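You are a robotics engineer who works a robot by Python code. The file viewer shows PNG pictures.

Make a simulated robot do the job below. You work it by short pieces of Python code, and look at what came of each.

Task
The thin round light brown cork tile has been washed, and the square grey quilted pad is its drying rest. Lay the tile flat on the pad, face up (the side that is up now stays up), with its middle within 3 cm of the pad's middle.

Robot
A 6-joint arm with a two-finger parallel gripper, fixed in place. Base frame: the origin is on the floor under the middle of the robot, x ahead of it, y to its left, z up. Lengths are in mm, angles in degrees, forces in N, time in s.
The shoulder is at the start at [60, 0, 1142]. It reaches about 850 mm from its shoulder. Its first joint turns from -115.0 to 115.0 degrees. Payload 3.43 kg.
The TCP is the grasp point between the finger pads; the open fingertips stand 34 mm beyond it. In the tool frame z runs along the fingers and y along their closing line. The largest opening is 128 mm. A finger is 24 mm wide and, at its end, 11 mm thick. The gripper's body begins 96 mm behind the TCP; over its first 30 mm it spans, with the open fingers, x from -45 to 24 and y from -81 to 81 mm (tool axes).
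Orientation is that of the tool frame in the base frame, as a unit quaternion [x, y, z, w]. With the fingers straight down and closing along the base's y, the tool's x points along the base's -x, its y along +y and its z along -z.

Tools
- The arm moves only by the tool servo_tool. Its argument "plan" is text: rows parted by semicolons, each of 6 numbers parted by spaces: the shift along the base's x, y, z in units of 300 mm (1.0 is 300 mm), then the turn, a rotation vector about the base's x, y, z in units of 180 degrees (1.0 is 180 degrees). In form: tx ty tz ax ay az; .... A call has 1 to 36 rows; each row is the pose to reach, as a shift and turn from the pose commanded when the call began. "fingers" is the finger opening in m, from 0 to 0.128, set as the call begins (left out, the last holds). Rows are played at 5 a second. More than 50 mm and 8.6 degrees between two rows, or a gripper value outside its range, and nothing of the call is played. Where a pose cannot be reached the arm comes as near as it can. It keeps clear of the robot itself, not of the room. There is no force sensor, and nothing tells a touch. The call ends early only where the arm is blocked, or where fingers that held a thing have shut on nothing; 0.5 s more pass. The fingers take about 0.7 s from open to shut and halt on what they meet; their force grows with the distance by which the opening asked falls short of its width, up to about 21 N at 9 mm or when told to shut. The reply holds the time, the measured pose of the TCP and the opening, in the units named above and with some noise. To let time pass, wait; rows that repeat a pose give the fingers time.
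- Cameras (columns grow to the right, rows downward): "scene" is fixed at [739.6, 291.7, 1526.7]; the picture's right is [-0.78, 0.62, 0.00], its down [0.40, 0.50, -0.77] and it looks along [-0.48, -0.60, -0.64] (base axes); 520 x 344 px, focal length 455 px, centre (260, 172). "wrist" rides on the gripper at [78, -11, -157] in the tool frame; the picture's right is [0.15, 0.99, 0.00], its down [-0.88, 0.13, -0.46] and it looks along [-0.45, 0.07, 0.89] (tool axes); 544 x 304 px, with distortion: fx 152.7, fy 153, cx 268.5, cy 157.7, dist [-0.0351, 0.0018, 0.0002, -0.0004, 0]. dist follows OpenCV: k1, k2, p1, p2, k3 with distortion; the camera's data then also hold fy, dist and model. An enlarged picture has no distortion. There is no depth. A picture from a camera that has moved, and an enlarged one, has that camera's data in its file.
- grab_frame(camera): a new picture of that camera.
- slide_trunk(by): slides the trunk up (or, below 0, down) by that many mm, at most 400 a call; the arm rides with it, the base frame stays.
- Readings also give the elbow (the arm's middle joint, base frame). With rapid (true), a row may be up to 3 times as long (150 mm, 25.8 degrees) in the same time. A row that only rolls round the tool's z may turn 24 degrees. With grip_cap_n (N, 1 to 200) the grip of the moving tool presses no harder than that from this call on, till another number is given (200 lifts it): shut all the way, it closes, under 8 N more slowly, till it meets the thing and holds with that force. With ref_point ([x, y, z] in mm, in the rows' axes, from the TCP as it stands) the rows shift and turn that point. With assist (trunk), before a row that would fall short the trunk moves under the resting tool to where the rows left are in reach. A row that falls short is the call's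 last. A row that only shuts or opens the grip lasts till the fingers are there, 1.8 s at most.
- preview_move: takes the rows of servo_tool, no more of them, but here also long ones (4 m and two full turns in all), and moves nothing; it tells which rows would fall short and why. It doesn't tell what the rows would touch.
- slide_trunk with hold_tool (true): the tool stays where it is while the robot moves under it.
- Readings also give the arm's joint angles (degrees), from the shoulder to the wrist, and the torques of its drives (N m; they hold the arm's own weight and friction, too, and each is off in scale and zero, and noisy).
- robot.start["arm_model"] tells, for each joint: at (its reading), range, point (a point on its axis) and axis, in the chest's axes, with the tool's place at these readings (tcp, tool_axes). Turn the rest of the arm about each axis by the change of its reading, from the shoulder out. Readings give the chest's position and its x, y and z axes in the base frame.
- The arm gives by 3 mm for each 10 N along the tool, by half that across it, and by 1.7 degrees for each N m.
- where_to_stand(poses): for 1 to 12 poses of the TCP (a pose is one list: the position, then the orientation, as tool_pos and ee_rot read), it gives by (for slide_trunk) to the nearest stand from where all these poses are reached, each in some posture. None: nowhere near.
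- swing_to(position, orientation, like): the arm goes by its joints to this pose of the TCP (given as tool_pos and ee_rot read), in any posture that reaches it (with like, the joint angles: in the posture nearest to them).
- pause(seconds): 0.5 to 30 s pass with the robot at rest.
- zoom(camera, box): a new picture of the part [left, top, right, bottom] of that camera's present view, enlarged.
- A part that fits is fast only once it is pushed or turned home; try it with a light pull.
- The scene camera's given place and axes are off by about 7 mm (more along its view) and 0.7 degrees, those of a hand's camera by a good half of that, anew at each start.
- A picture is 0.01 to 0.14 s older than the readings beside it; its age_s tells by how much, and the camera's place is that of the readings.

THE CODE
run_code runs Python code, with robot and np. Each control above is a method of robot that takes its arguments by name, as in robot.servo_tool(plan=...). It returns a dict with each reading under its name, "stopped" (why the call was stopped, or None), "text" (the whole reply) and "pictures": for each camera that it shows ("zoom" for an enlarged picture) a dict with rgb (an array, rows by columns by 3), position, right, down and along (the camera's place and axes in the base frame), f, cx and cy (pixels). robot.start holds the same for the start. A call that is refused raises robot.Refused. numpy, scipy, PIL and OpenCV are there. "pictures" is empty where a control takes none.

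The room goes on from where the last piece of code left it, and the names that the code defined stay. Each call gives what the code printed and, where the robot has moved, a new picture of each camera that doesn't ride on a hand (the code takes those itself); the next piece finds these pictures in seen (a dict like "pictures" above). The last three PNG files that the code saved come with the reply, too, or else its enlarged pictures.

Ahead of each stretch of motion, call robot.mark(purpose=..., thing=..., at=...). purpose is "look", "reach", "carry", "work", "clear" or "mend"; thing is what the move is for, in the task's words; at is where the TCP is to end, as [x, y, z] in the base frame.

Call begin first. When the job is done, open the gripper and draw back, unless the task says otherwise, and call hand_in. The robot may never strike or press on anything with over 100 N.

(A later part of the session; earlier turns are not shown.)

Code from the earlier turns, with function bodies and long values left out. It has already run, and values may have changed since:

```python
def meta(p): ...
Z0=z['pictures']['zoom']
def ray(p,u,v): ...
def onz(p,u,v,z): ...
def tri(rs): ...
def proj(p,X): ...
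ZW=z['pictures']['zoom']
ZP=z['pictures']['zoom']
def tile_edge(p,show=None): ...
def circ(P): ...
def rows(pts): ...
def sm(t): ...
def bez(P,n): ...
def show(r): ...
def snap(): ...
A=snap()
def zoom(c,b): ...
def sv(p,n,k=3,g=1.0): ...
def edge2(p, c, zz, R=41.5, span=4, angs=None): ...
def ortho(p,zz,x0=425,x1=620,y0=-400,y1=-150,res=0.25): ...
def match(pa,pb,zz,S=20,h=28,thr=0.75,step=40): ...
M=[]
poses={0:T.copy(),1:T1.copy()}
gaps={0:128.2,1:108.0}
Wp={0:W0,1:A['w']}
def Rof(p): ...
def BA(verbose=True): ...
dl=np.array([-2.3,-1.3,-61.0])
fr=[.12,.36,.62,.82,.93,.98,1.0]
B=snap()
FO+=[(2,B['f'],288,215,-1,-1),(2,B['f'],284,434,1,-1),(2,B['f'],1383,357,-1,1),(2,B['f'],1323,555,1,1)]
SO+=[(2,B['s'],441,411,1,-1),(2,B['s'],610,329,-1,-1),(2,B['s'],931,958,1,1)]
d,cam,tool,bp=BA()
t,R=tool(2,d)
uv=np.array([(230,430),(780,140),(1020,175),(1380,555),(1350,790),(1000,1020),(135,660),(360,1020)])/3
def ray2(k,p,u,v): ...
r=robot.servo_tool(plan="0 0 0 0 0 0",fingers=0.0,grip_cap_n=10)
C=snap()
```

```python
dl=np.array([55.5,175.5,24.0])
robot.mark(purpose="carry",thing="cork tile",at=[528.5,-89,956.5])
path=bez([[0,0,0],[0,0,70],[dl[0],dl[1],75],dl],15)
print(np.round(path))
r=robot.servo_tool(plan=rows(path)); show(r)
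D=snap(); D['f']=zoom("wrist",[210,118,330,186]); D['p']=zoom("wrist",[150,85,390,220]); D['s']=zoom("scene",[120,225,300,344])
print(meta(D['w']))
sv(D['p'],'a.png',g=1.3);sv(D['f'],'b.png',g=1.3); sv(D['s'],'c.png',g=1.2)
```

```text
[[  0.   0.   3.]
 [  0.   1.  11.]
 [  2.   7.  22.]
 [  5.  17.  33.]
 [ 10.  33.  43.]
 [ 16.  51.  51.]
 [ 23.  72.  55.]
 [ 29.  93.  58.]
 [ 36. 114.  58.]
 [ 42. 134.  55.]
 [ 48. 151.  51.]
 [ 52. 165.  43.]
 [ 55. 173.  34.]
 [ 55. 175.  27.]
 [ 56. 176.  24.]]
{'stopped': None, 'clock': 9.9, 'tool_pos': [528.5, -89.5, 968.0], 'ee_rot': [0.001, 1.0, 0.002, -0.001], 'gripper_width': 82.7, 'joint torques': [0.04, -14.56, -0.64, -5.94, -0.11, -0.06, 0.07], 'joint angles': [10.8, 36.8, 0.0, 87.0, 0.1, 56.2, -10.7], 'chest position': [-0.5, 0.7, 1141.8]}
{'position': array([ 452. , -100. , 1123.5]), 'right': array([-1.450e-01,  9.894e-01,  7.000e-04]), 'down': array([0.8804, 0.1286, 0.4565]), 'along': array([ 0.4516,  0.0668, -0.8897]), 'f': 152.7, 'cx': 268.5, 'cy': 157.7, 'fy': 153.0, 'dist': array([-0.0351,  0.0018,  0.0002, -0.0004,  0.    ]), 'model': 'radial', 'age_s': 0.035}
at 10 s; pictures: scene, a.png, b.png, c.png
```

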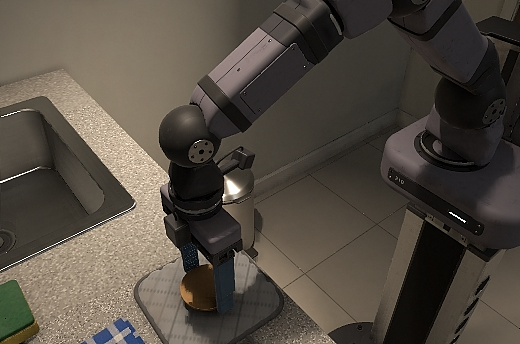

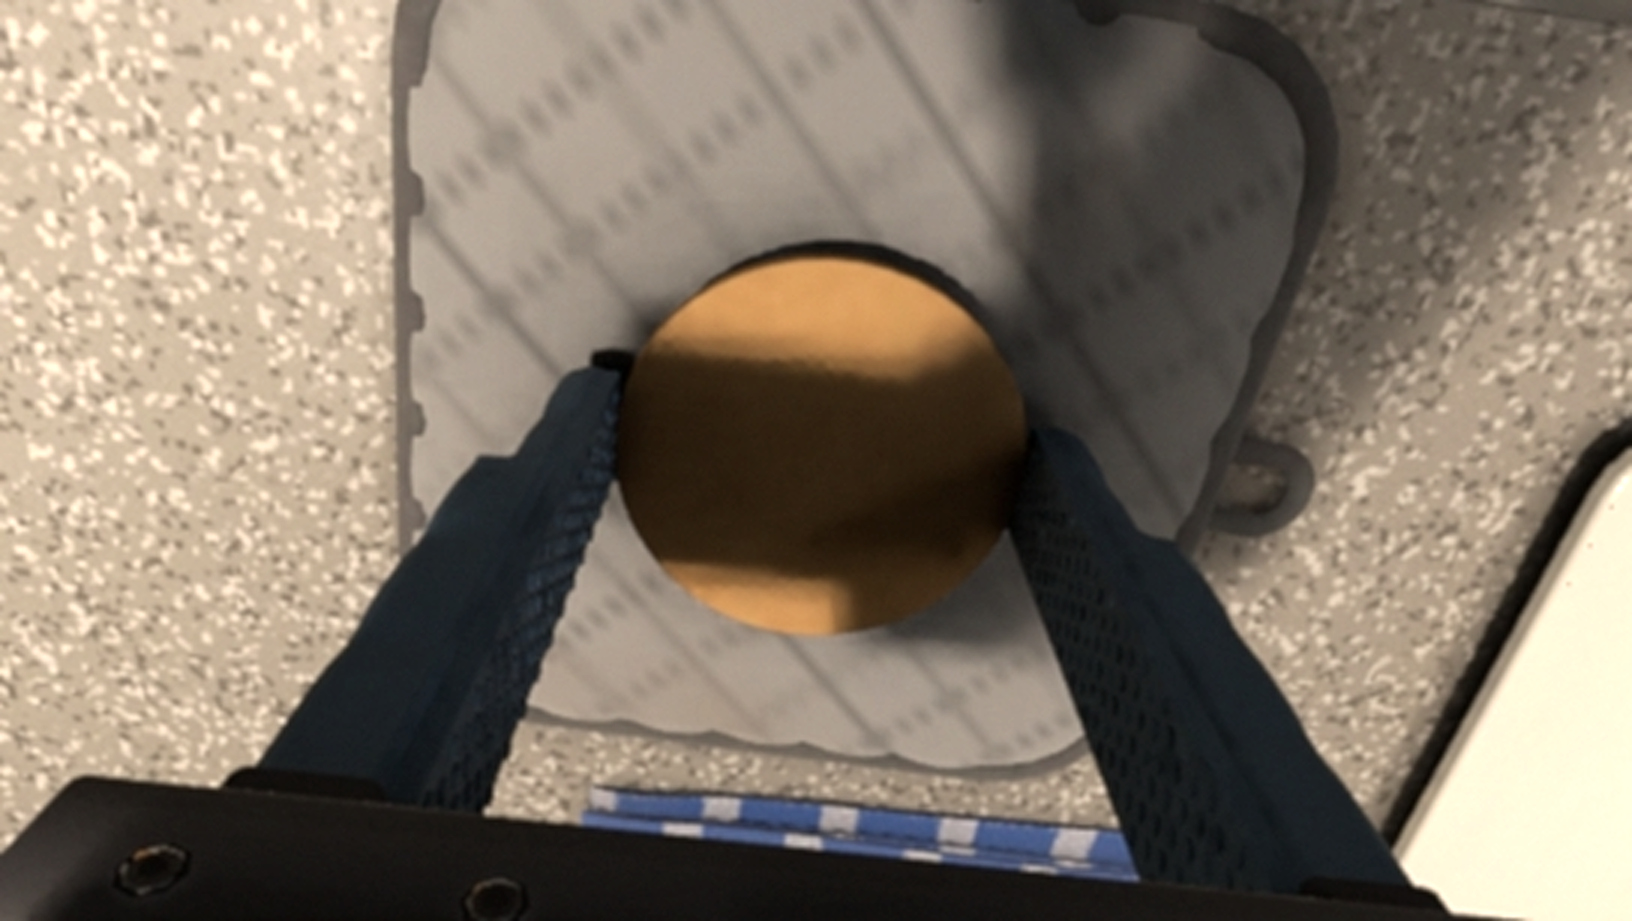

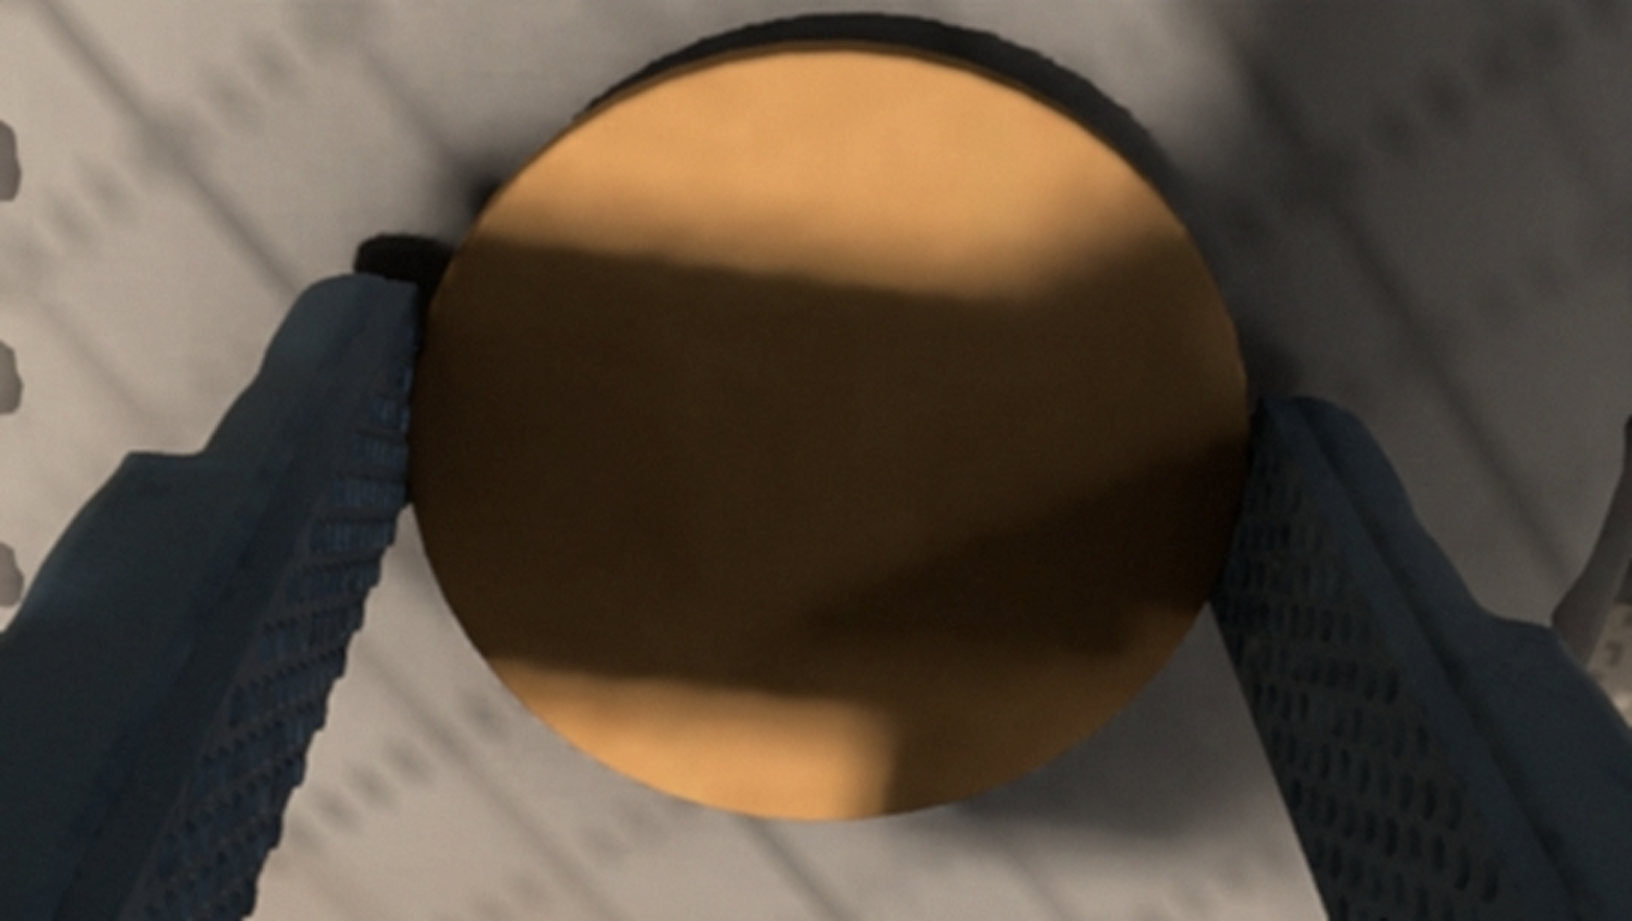

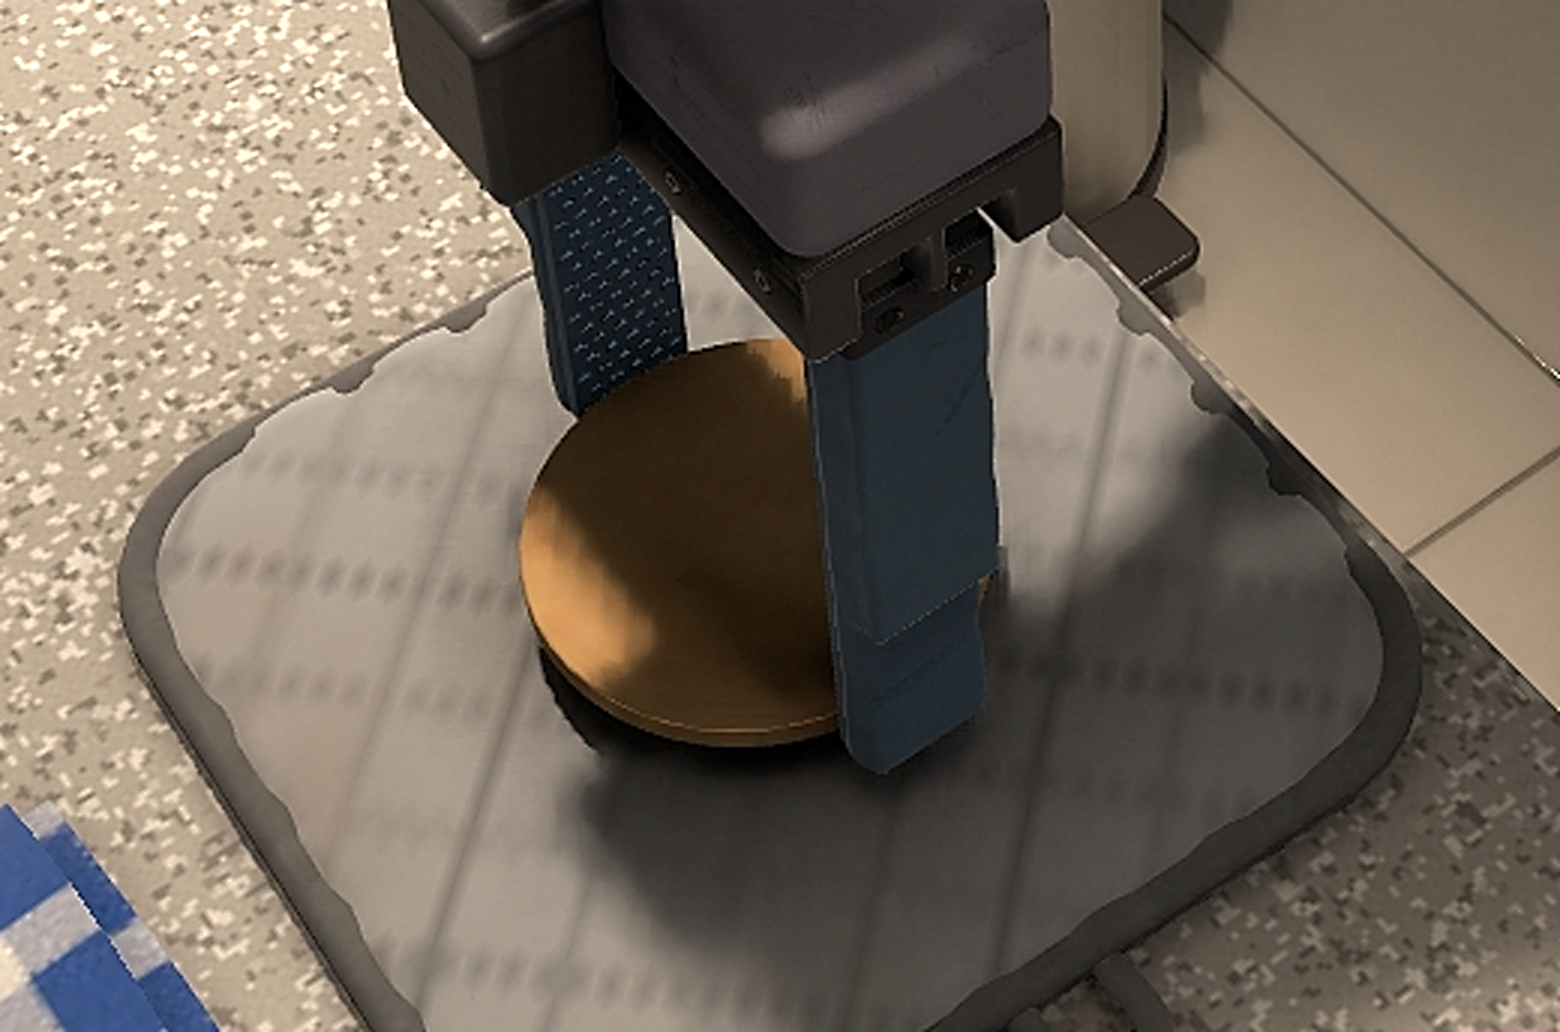

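```python
robot.mark(purpose="carry",thing="cork tile",at=[528.5,-89,956])
r=robot.servo_tool(plan=rows([[0,0,-z] for z in (4,8.5,11,12)])); show(r)
G=snap(); G['f']=zoom("wrist",[210,118,330,186]); G['s']=zoom("scene",[165,262,255,322])
print(meta(G['w']))
sv(G['f'],'b.png',g=1.3); sv(G['s'],'c.png',g=1.5)
```

```text
{'stopped': None, 'clock': 10.9, 'tool_pos': [529.6, -90.4, 956.0], 'ee_rot': [0.001, 1.0, 0.001, -0.001], 'gripper_width': 82.7, 'joint torques': [0.05, -14.99, -0.94, -4.96, -0.02, -0.04, 0.05], 'joint angles': [10.8, 38.1, 0.0, 87.2, 0.0, 54.7, -10.8], 'chest position': [-0.6, 0.7, 1141.8]}
{'position': array([ 451.3, -101.1, 1113. ]), 'right': array([-1.463e-01,  9.893e-01,  8.000e-04]), 'down': array([0.8809, 0.1299, 0.4551]), 'along': array([ 0.4501,  0.0673, -0.8904]), 'f': 152.7, 'cx': 268.5, 'cy': 157.7, 'fy': 153.0, 'dist': array([-0.0351,  0.0018,  0.0002, -0.0004,  0.    ]), 'model': 'radial', 'age_s': 0.05}
at 11 s; pictures: scene, b.png, c.png
```

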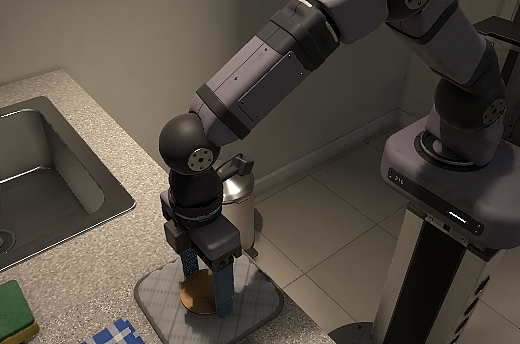

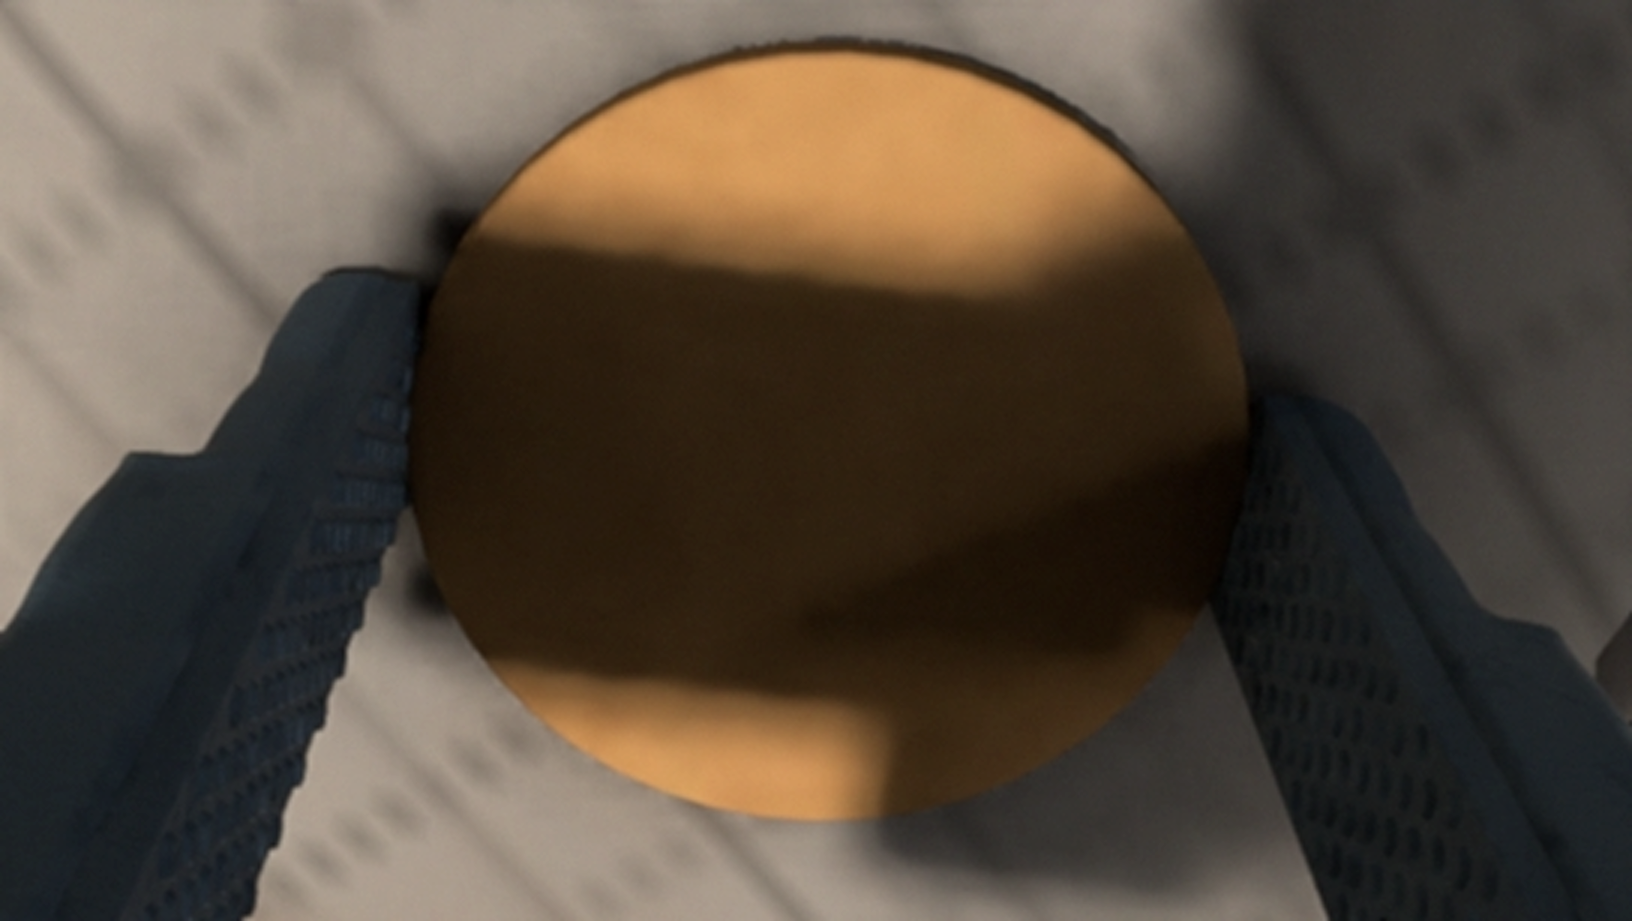

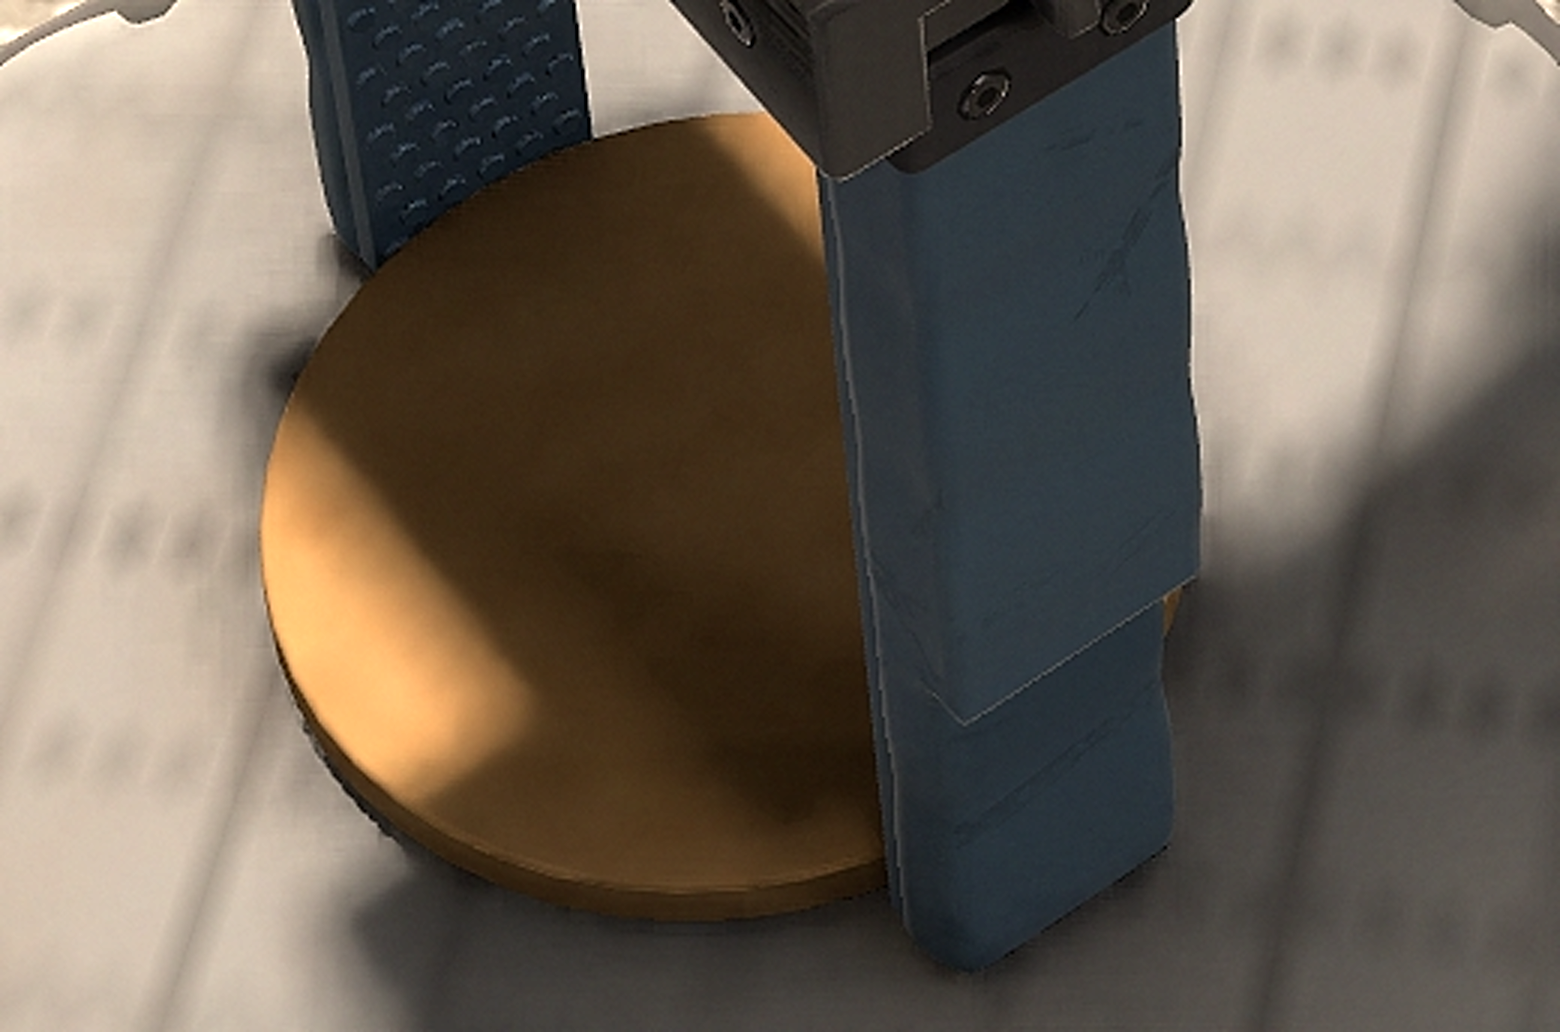

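```python
robot.mark(purpose="clear",thing="cork tile",at=[489,-90,1086])
r=robot.servo_tool(plan="0 0 0 0 0 0",fingers=0.108); show(r)
if r['gripper_width']>100:
    r=robot.servo_tool(plan=rows(bez([[0,0,0],[0,0,80],[-40,0,130]],8))); show(r)
H=snap(); H['p']=zoom("wrist",[195,95,355,185]); H['s']=zoom("scene",[120,225,300,344])
sv(H['p'],'b.png'); sv(H['s'],'c.png')
e=edge2(H['s'],onz(H['s'],760/3,575/3,926.4),926.4,span=7)
print(circ(bp('s',H['s'],e,926.4,d)))
```

```text
{'stopped': None, 'clock': 11.5, 'tool_pos': [529.6, -90.4, 955.9], 'ee_rot': [0.001, 1.0, 0.001, -0.001], 'gripper_width': 107.5, 'joint torques': [0.09, -14.99, -0.78, -5.34, -0.11, 0.04, 0.15], 'joint angles': [10.8, 38.1, 0.0, 87.2, 0.0, 54.7, -10.8], 'chest position': [-0.6, 0.7, 1141.8]}
{'stopped': None, 'clock': 13.6, 'tool_pos': [489.7, -89.3, 1083.6], 'ee_rot': [0.001, 1.0, 0.001, -0.001], 'gripper_width': 107.5, 'joint torques': [0.02, -12.17, -1.04, -6.46, -0.08, 0.19, 0.1], 'joint angles': [11.8, 21.6, 0.0, 88.1, 0.0, 70.3, -11.7], 'chest position': [-0.5, 0.7, 1141.8]}
(array([530.82826942, -88.62214765,  41.4866772 ]), np.float64(0.28137846572877284))
at 14 s; pictures: scene, b.png, c.png
```

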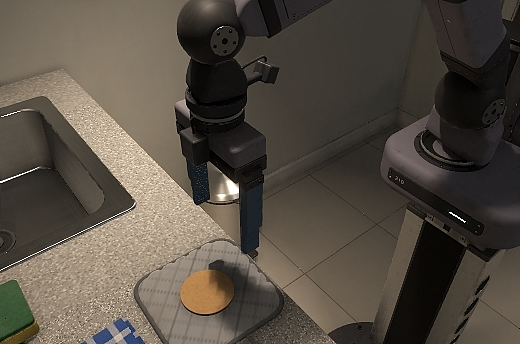

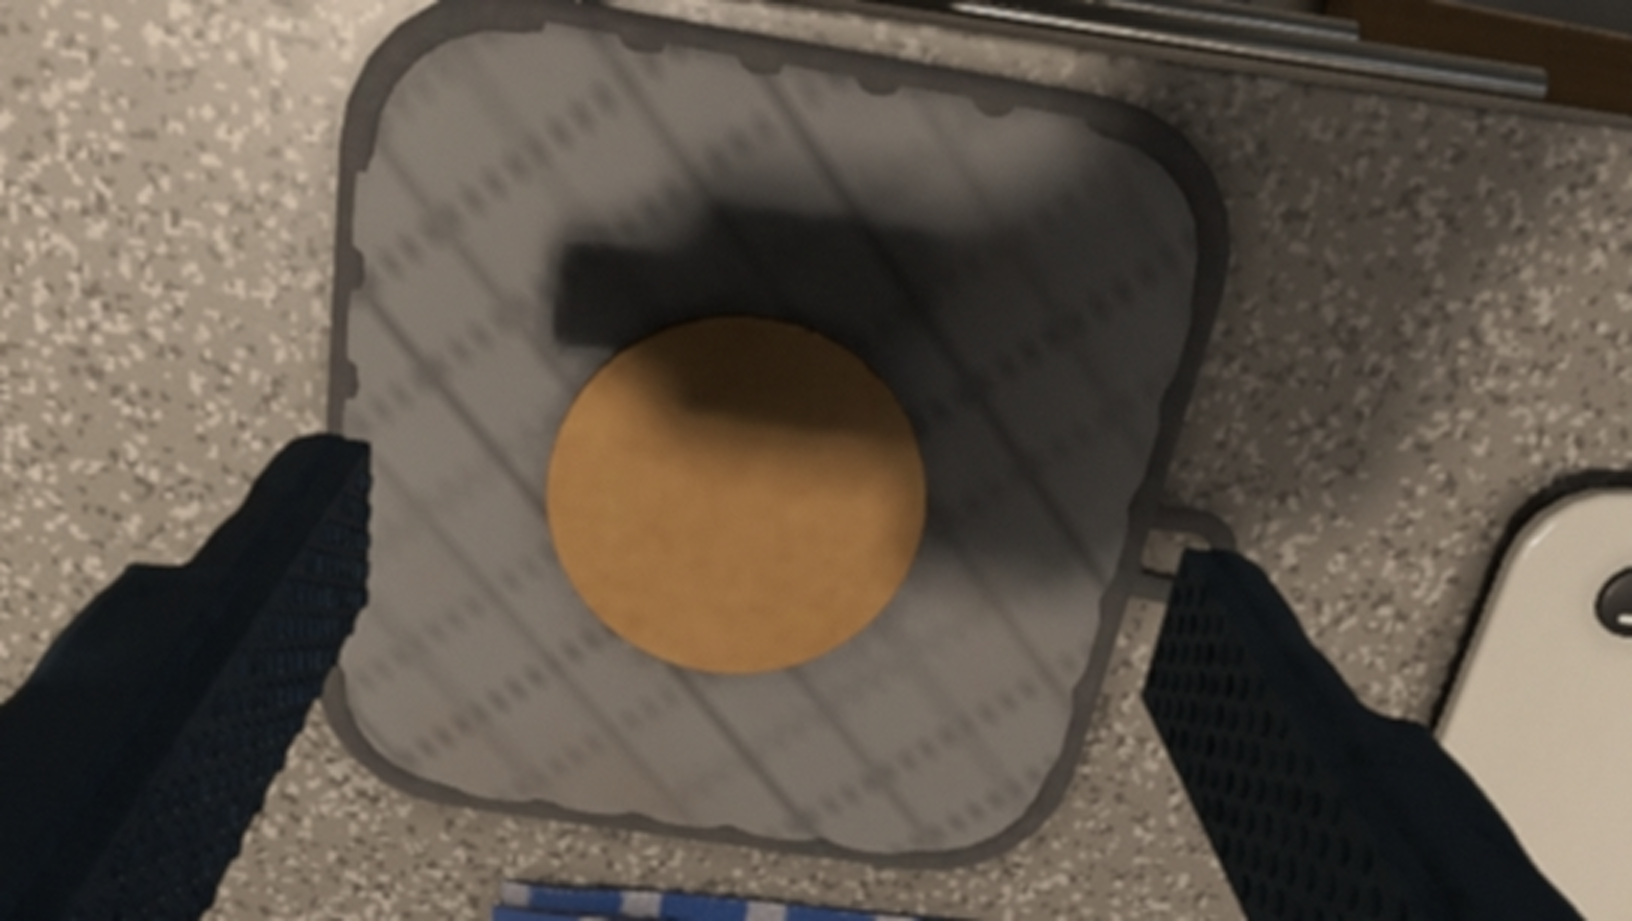

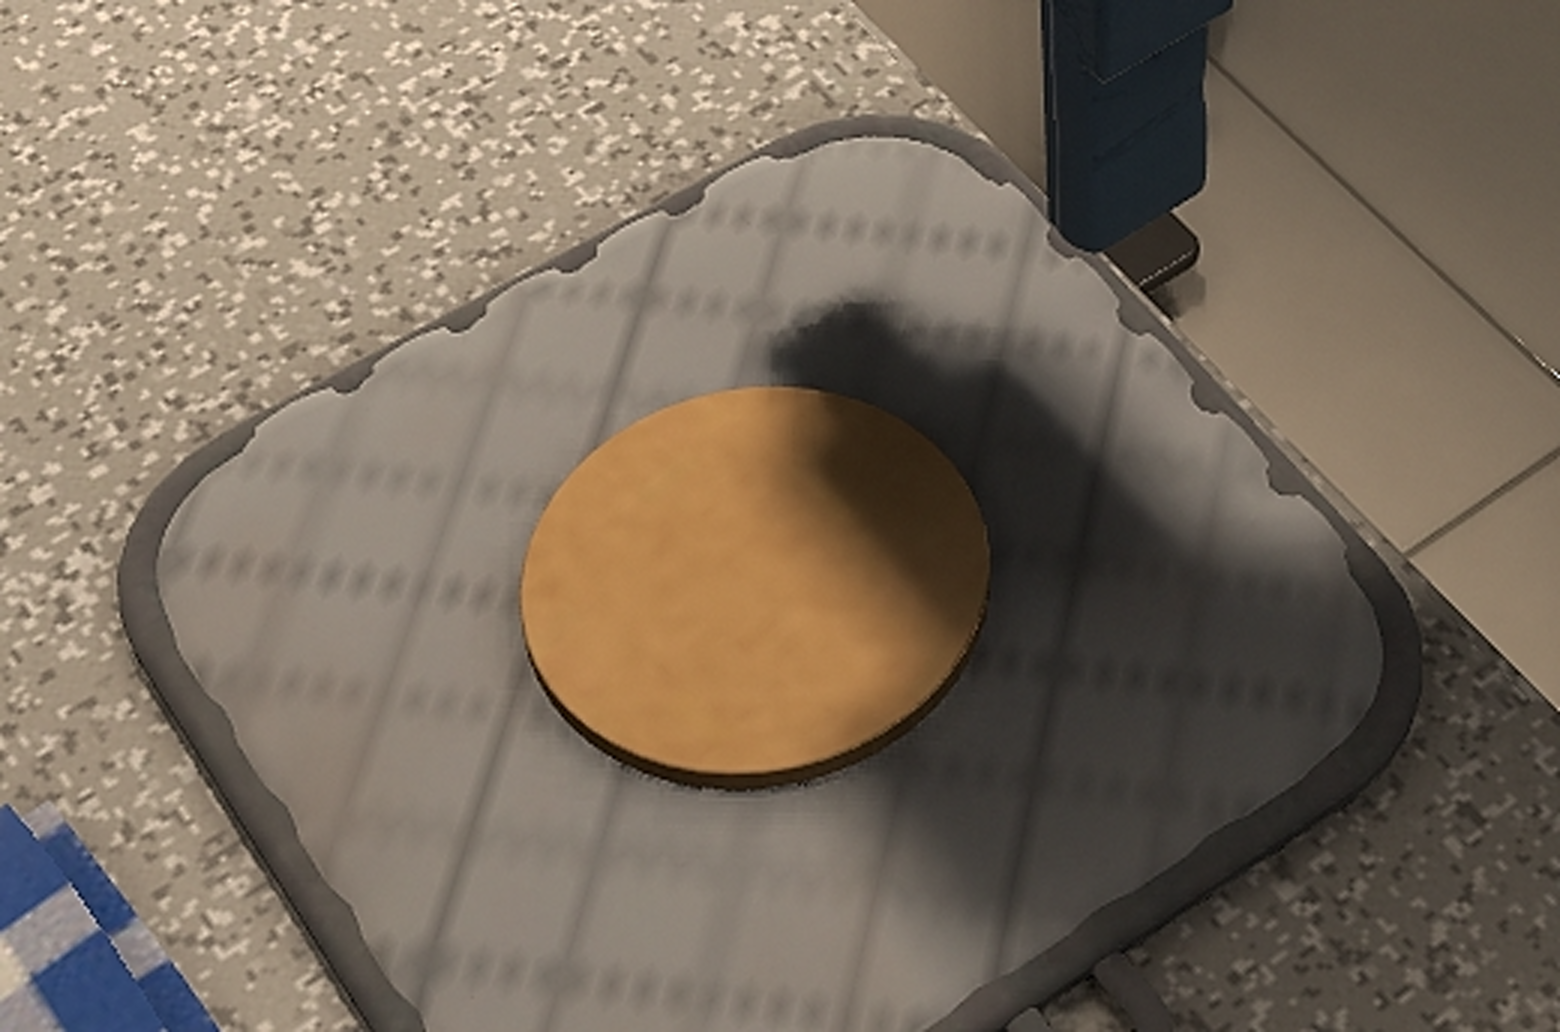

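Request:
hand_in()

```text
Handed in.
```

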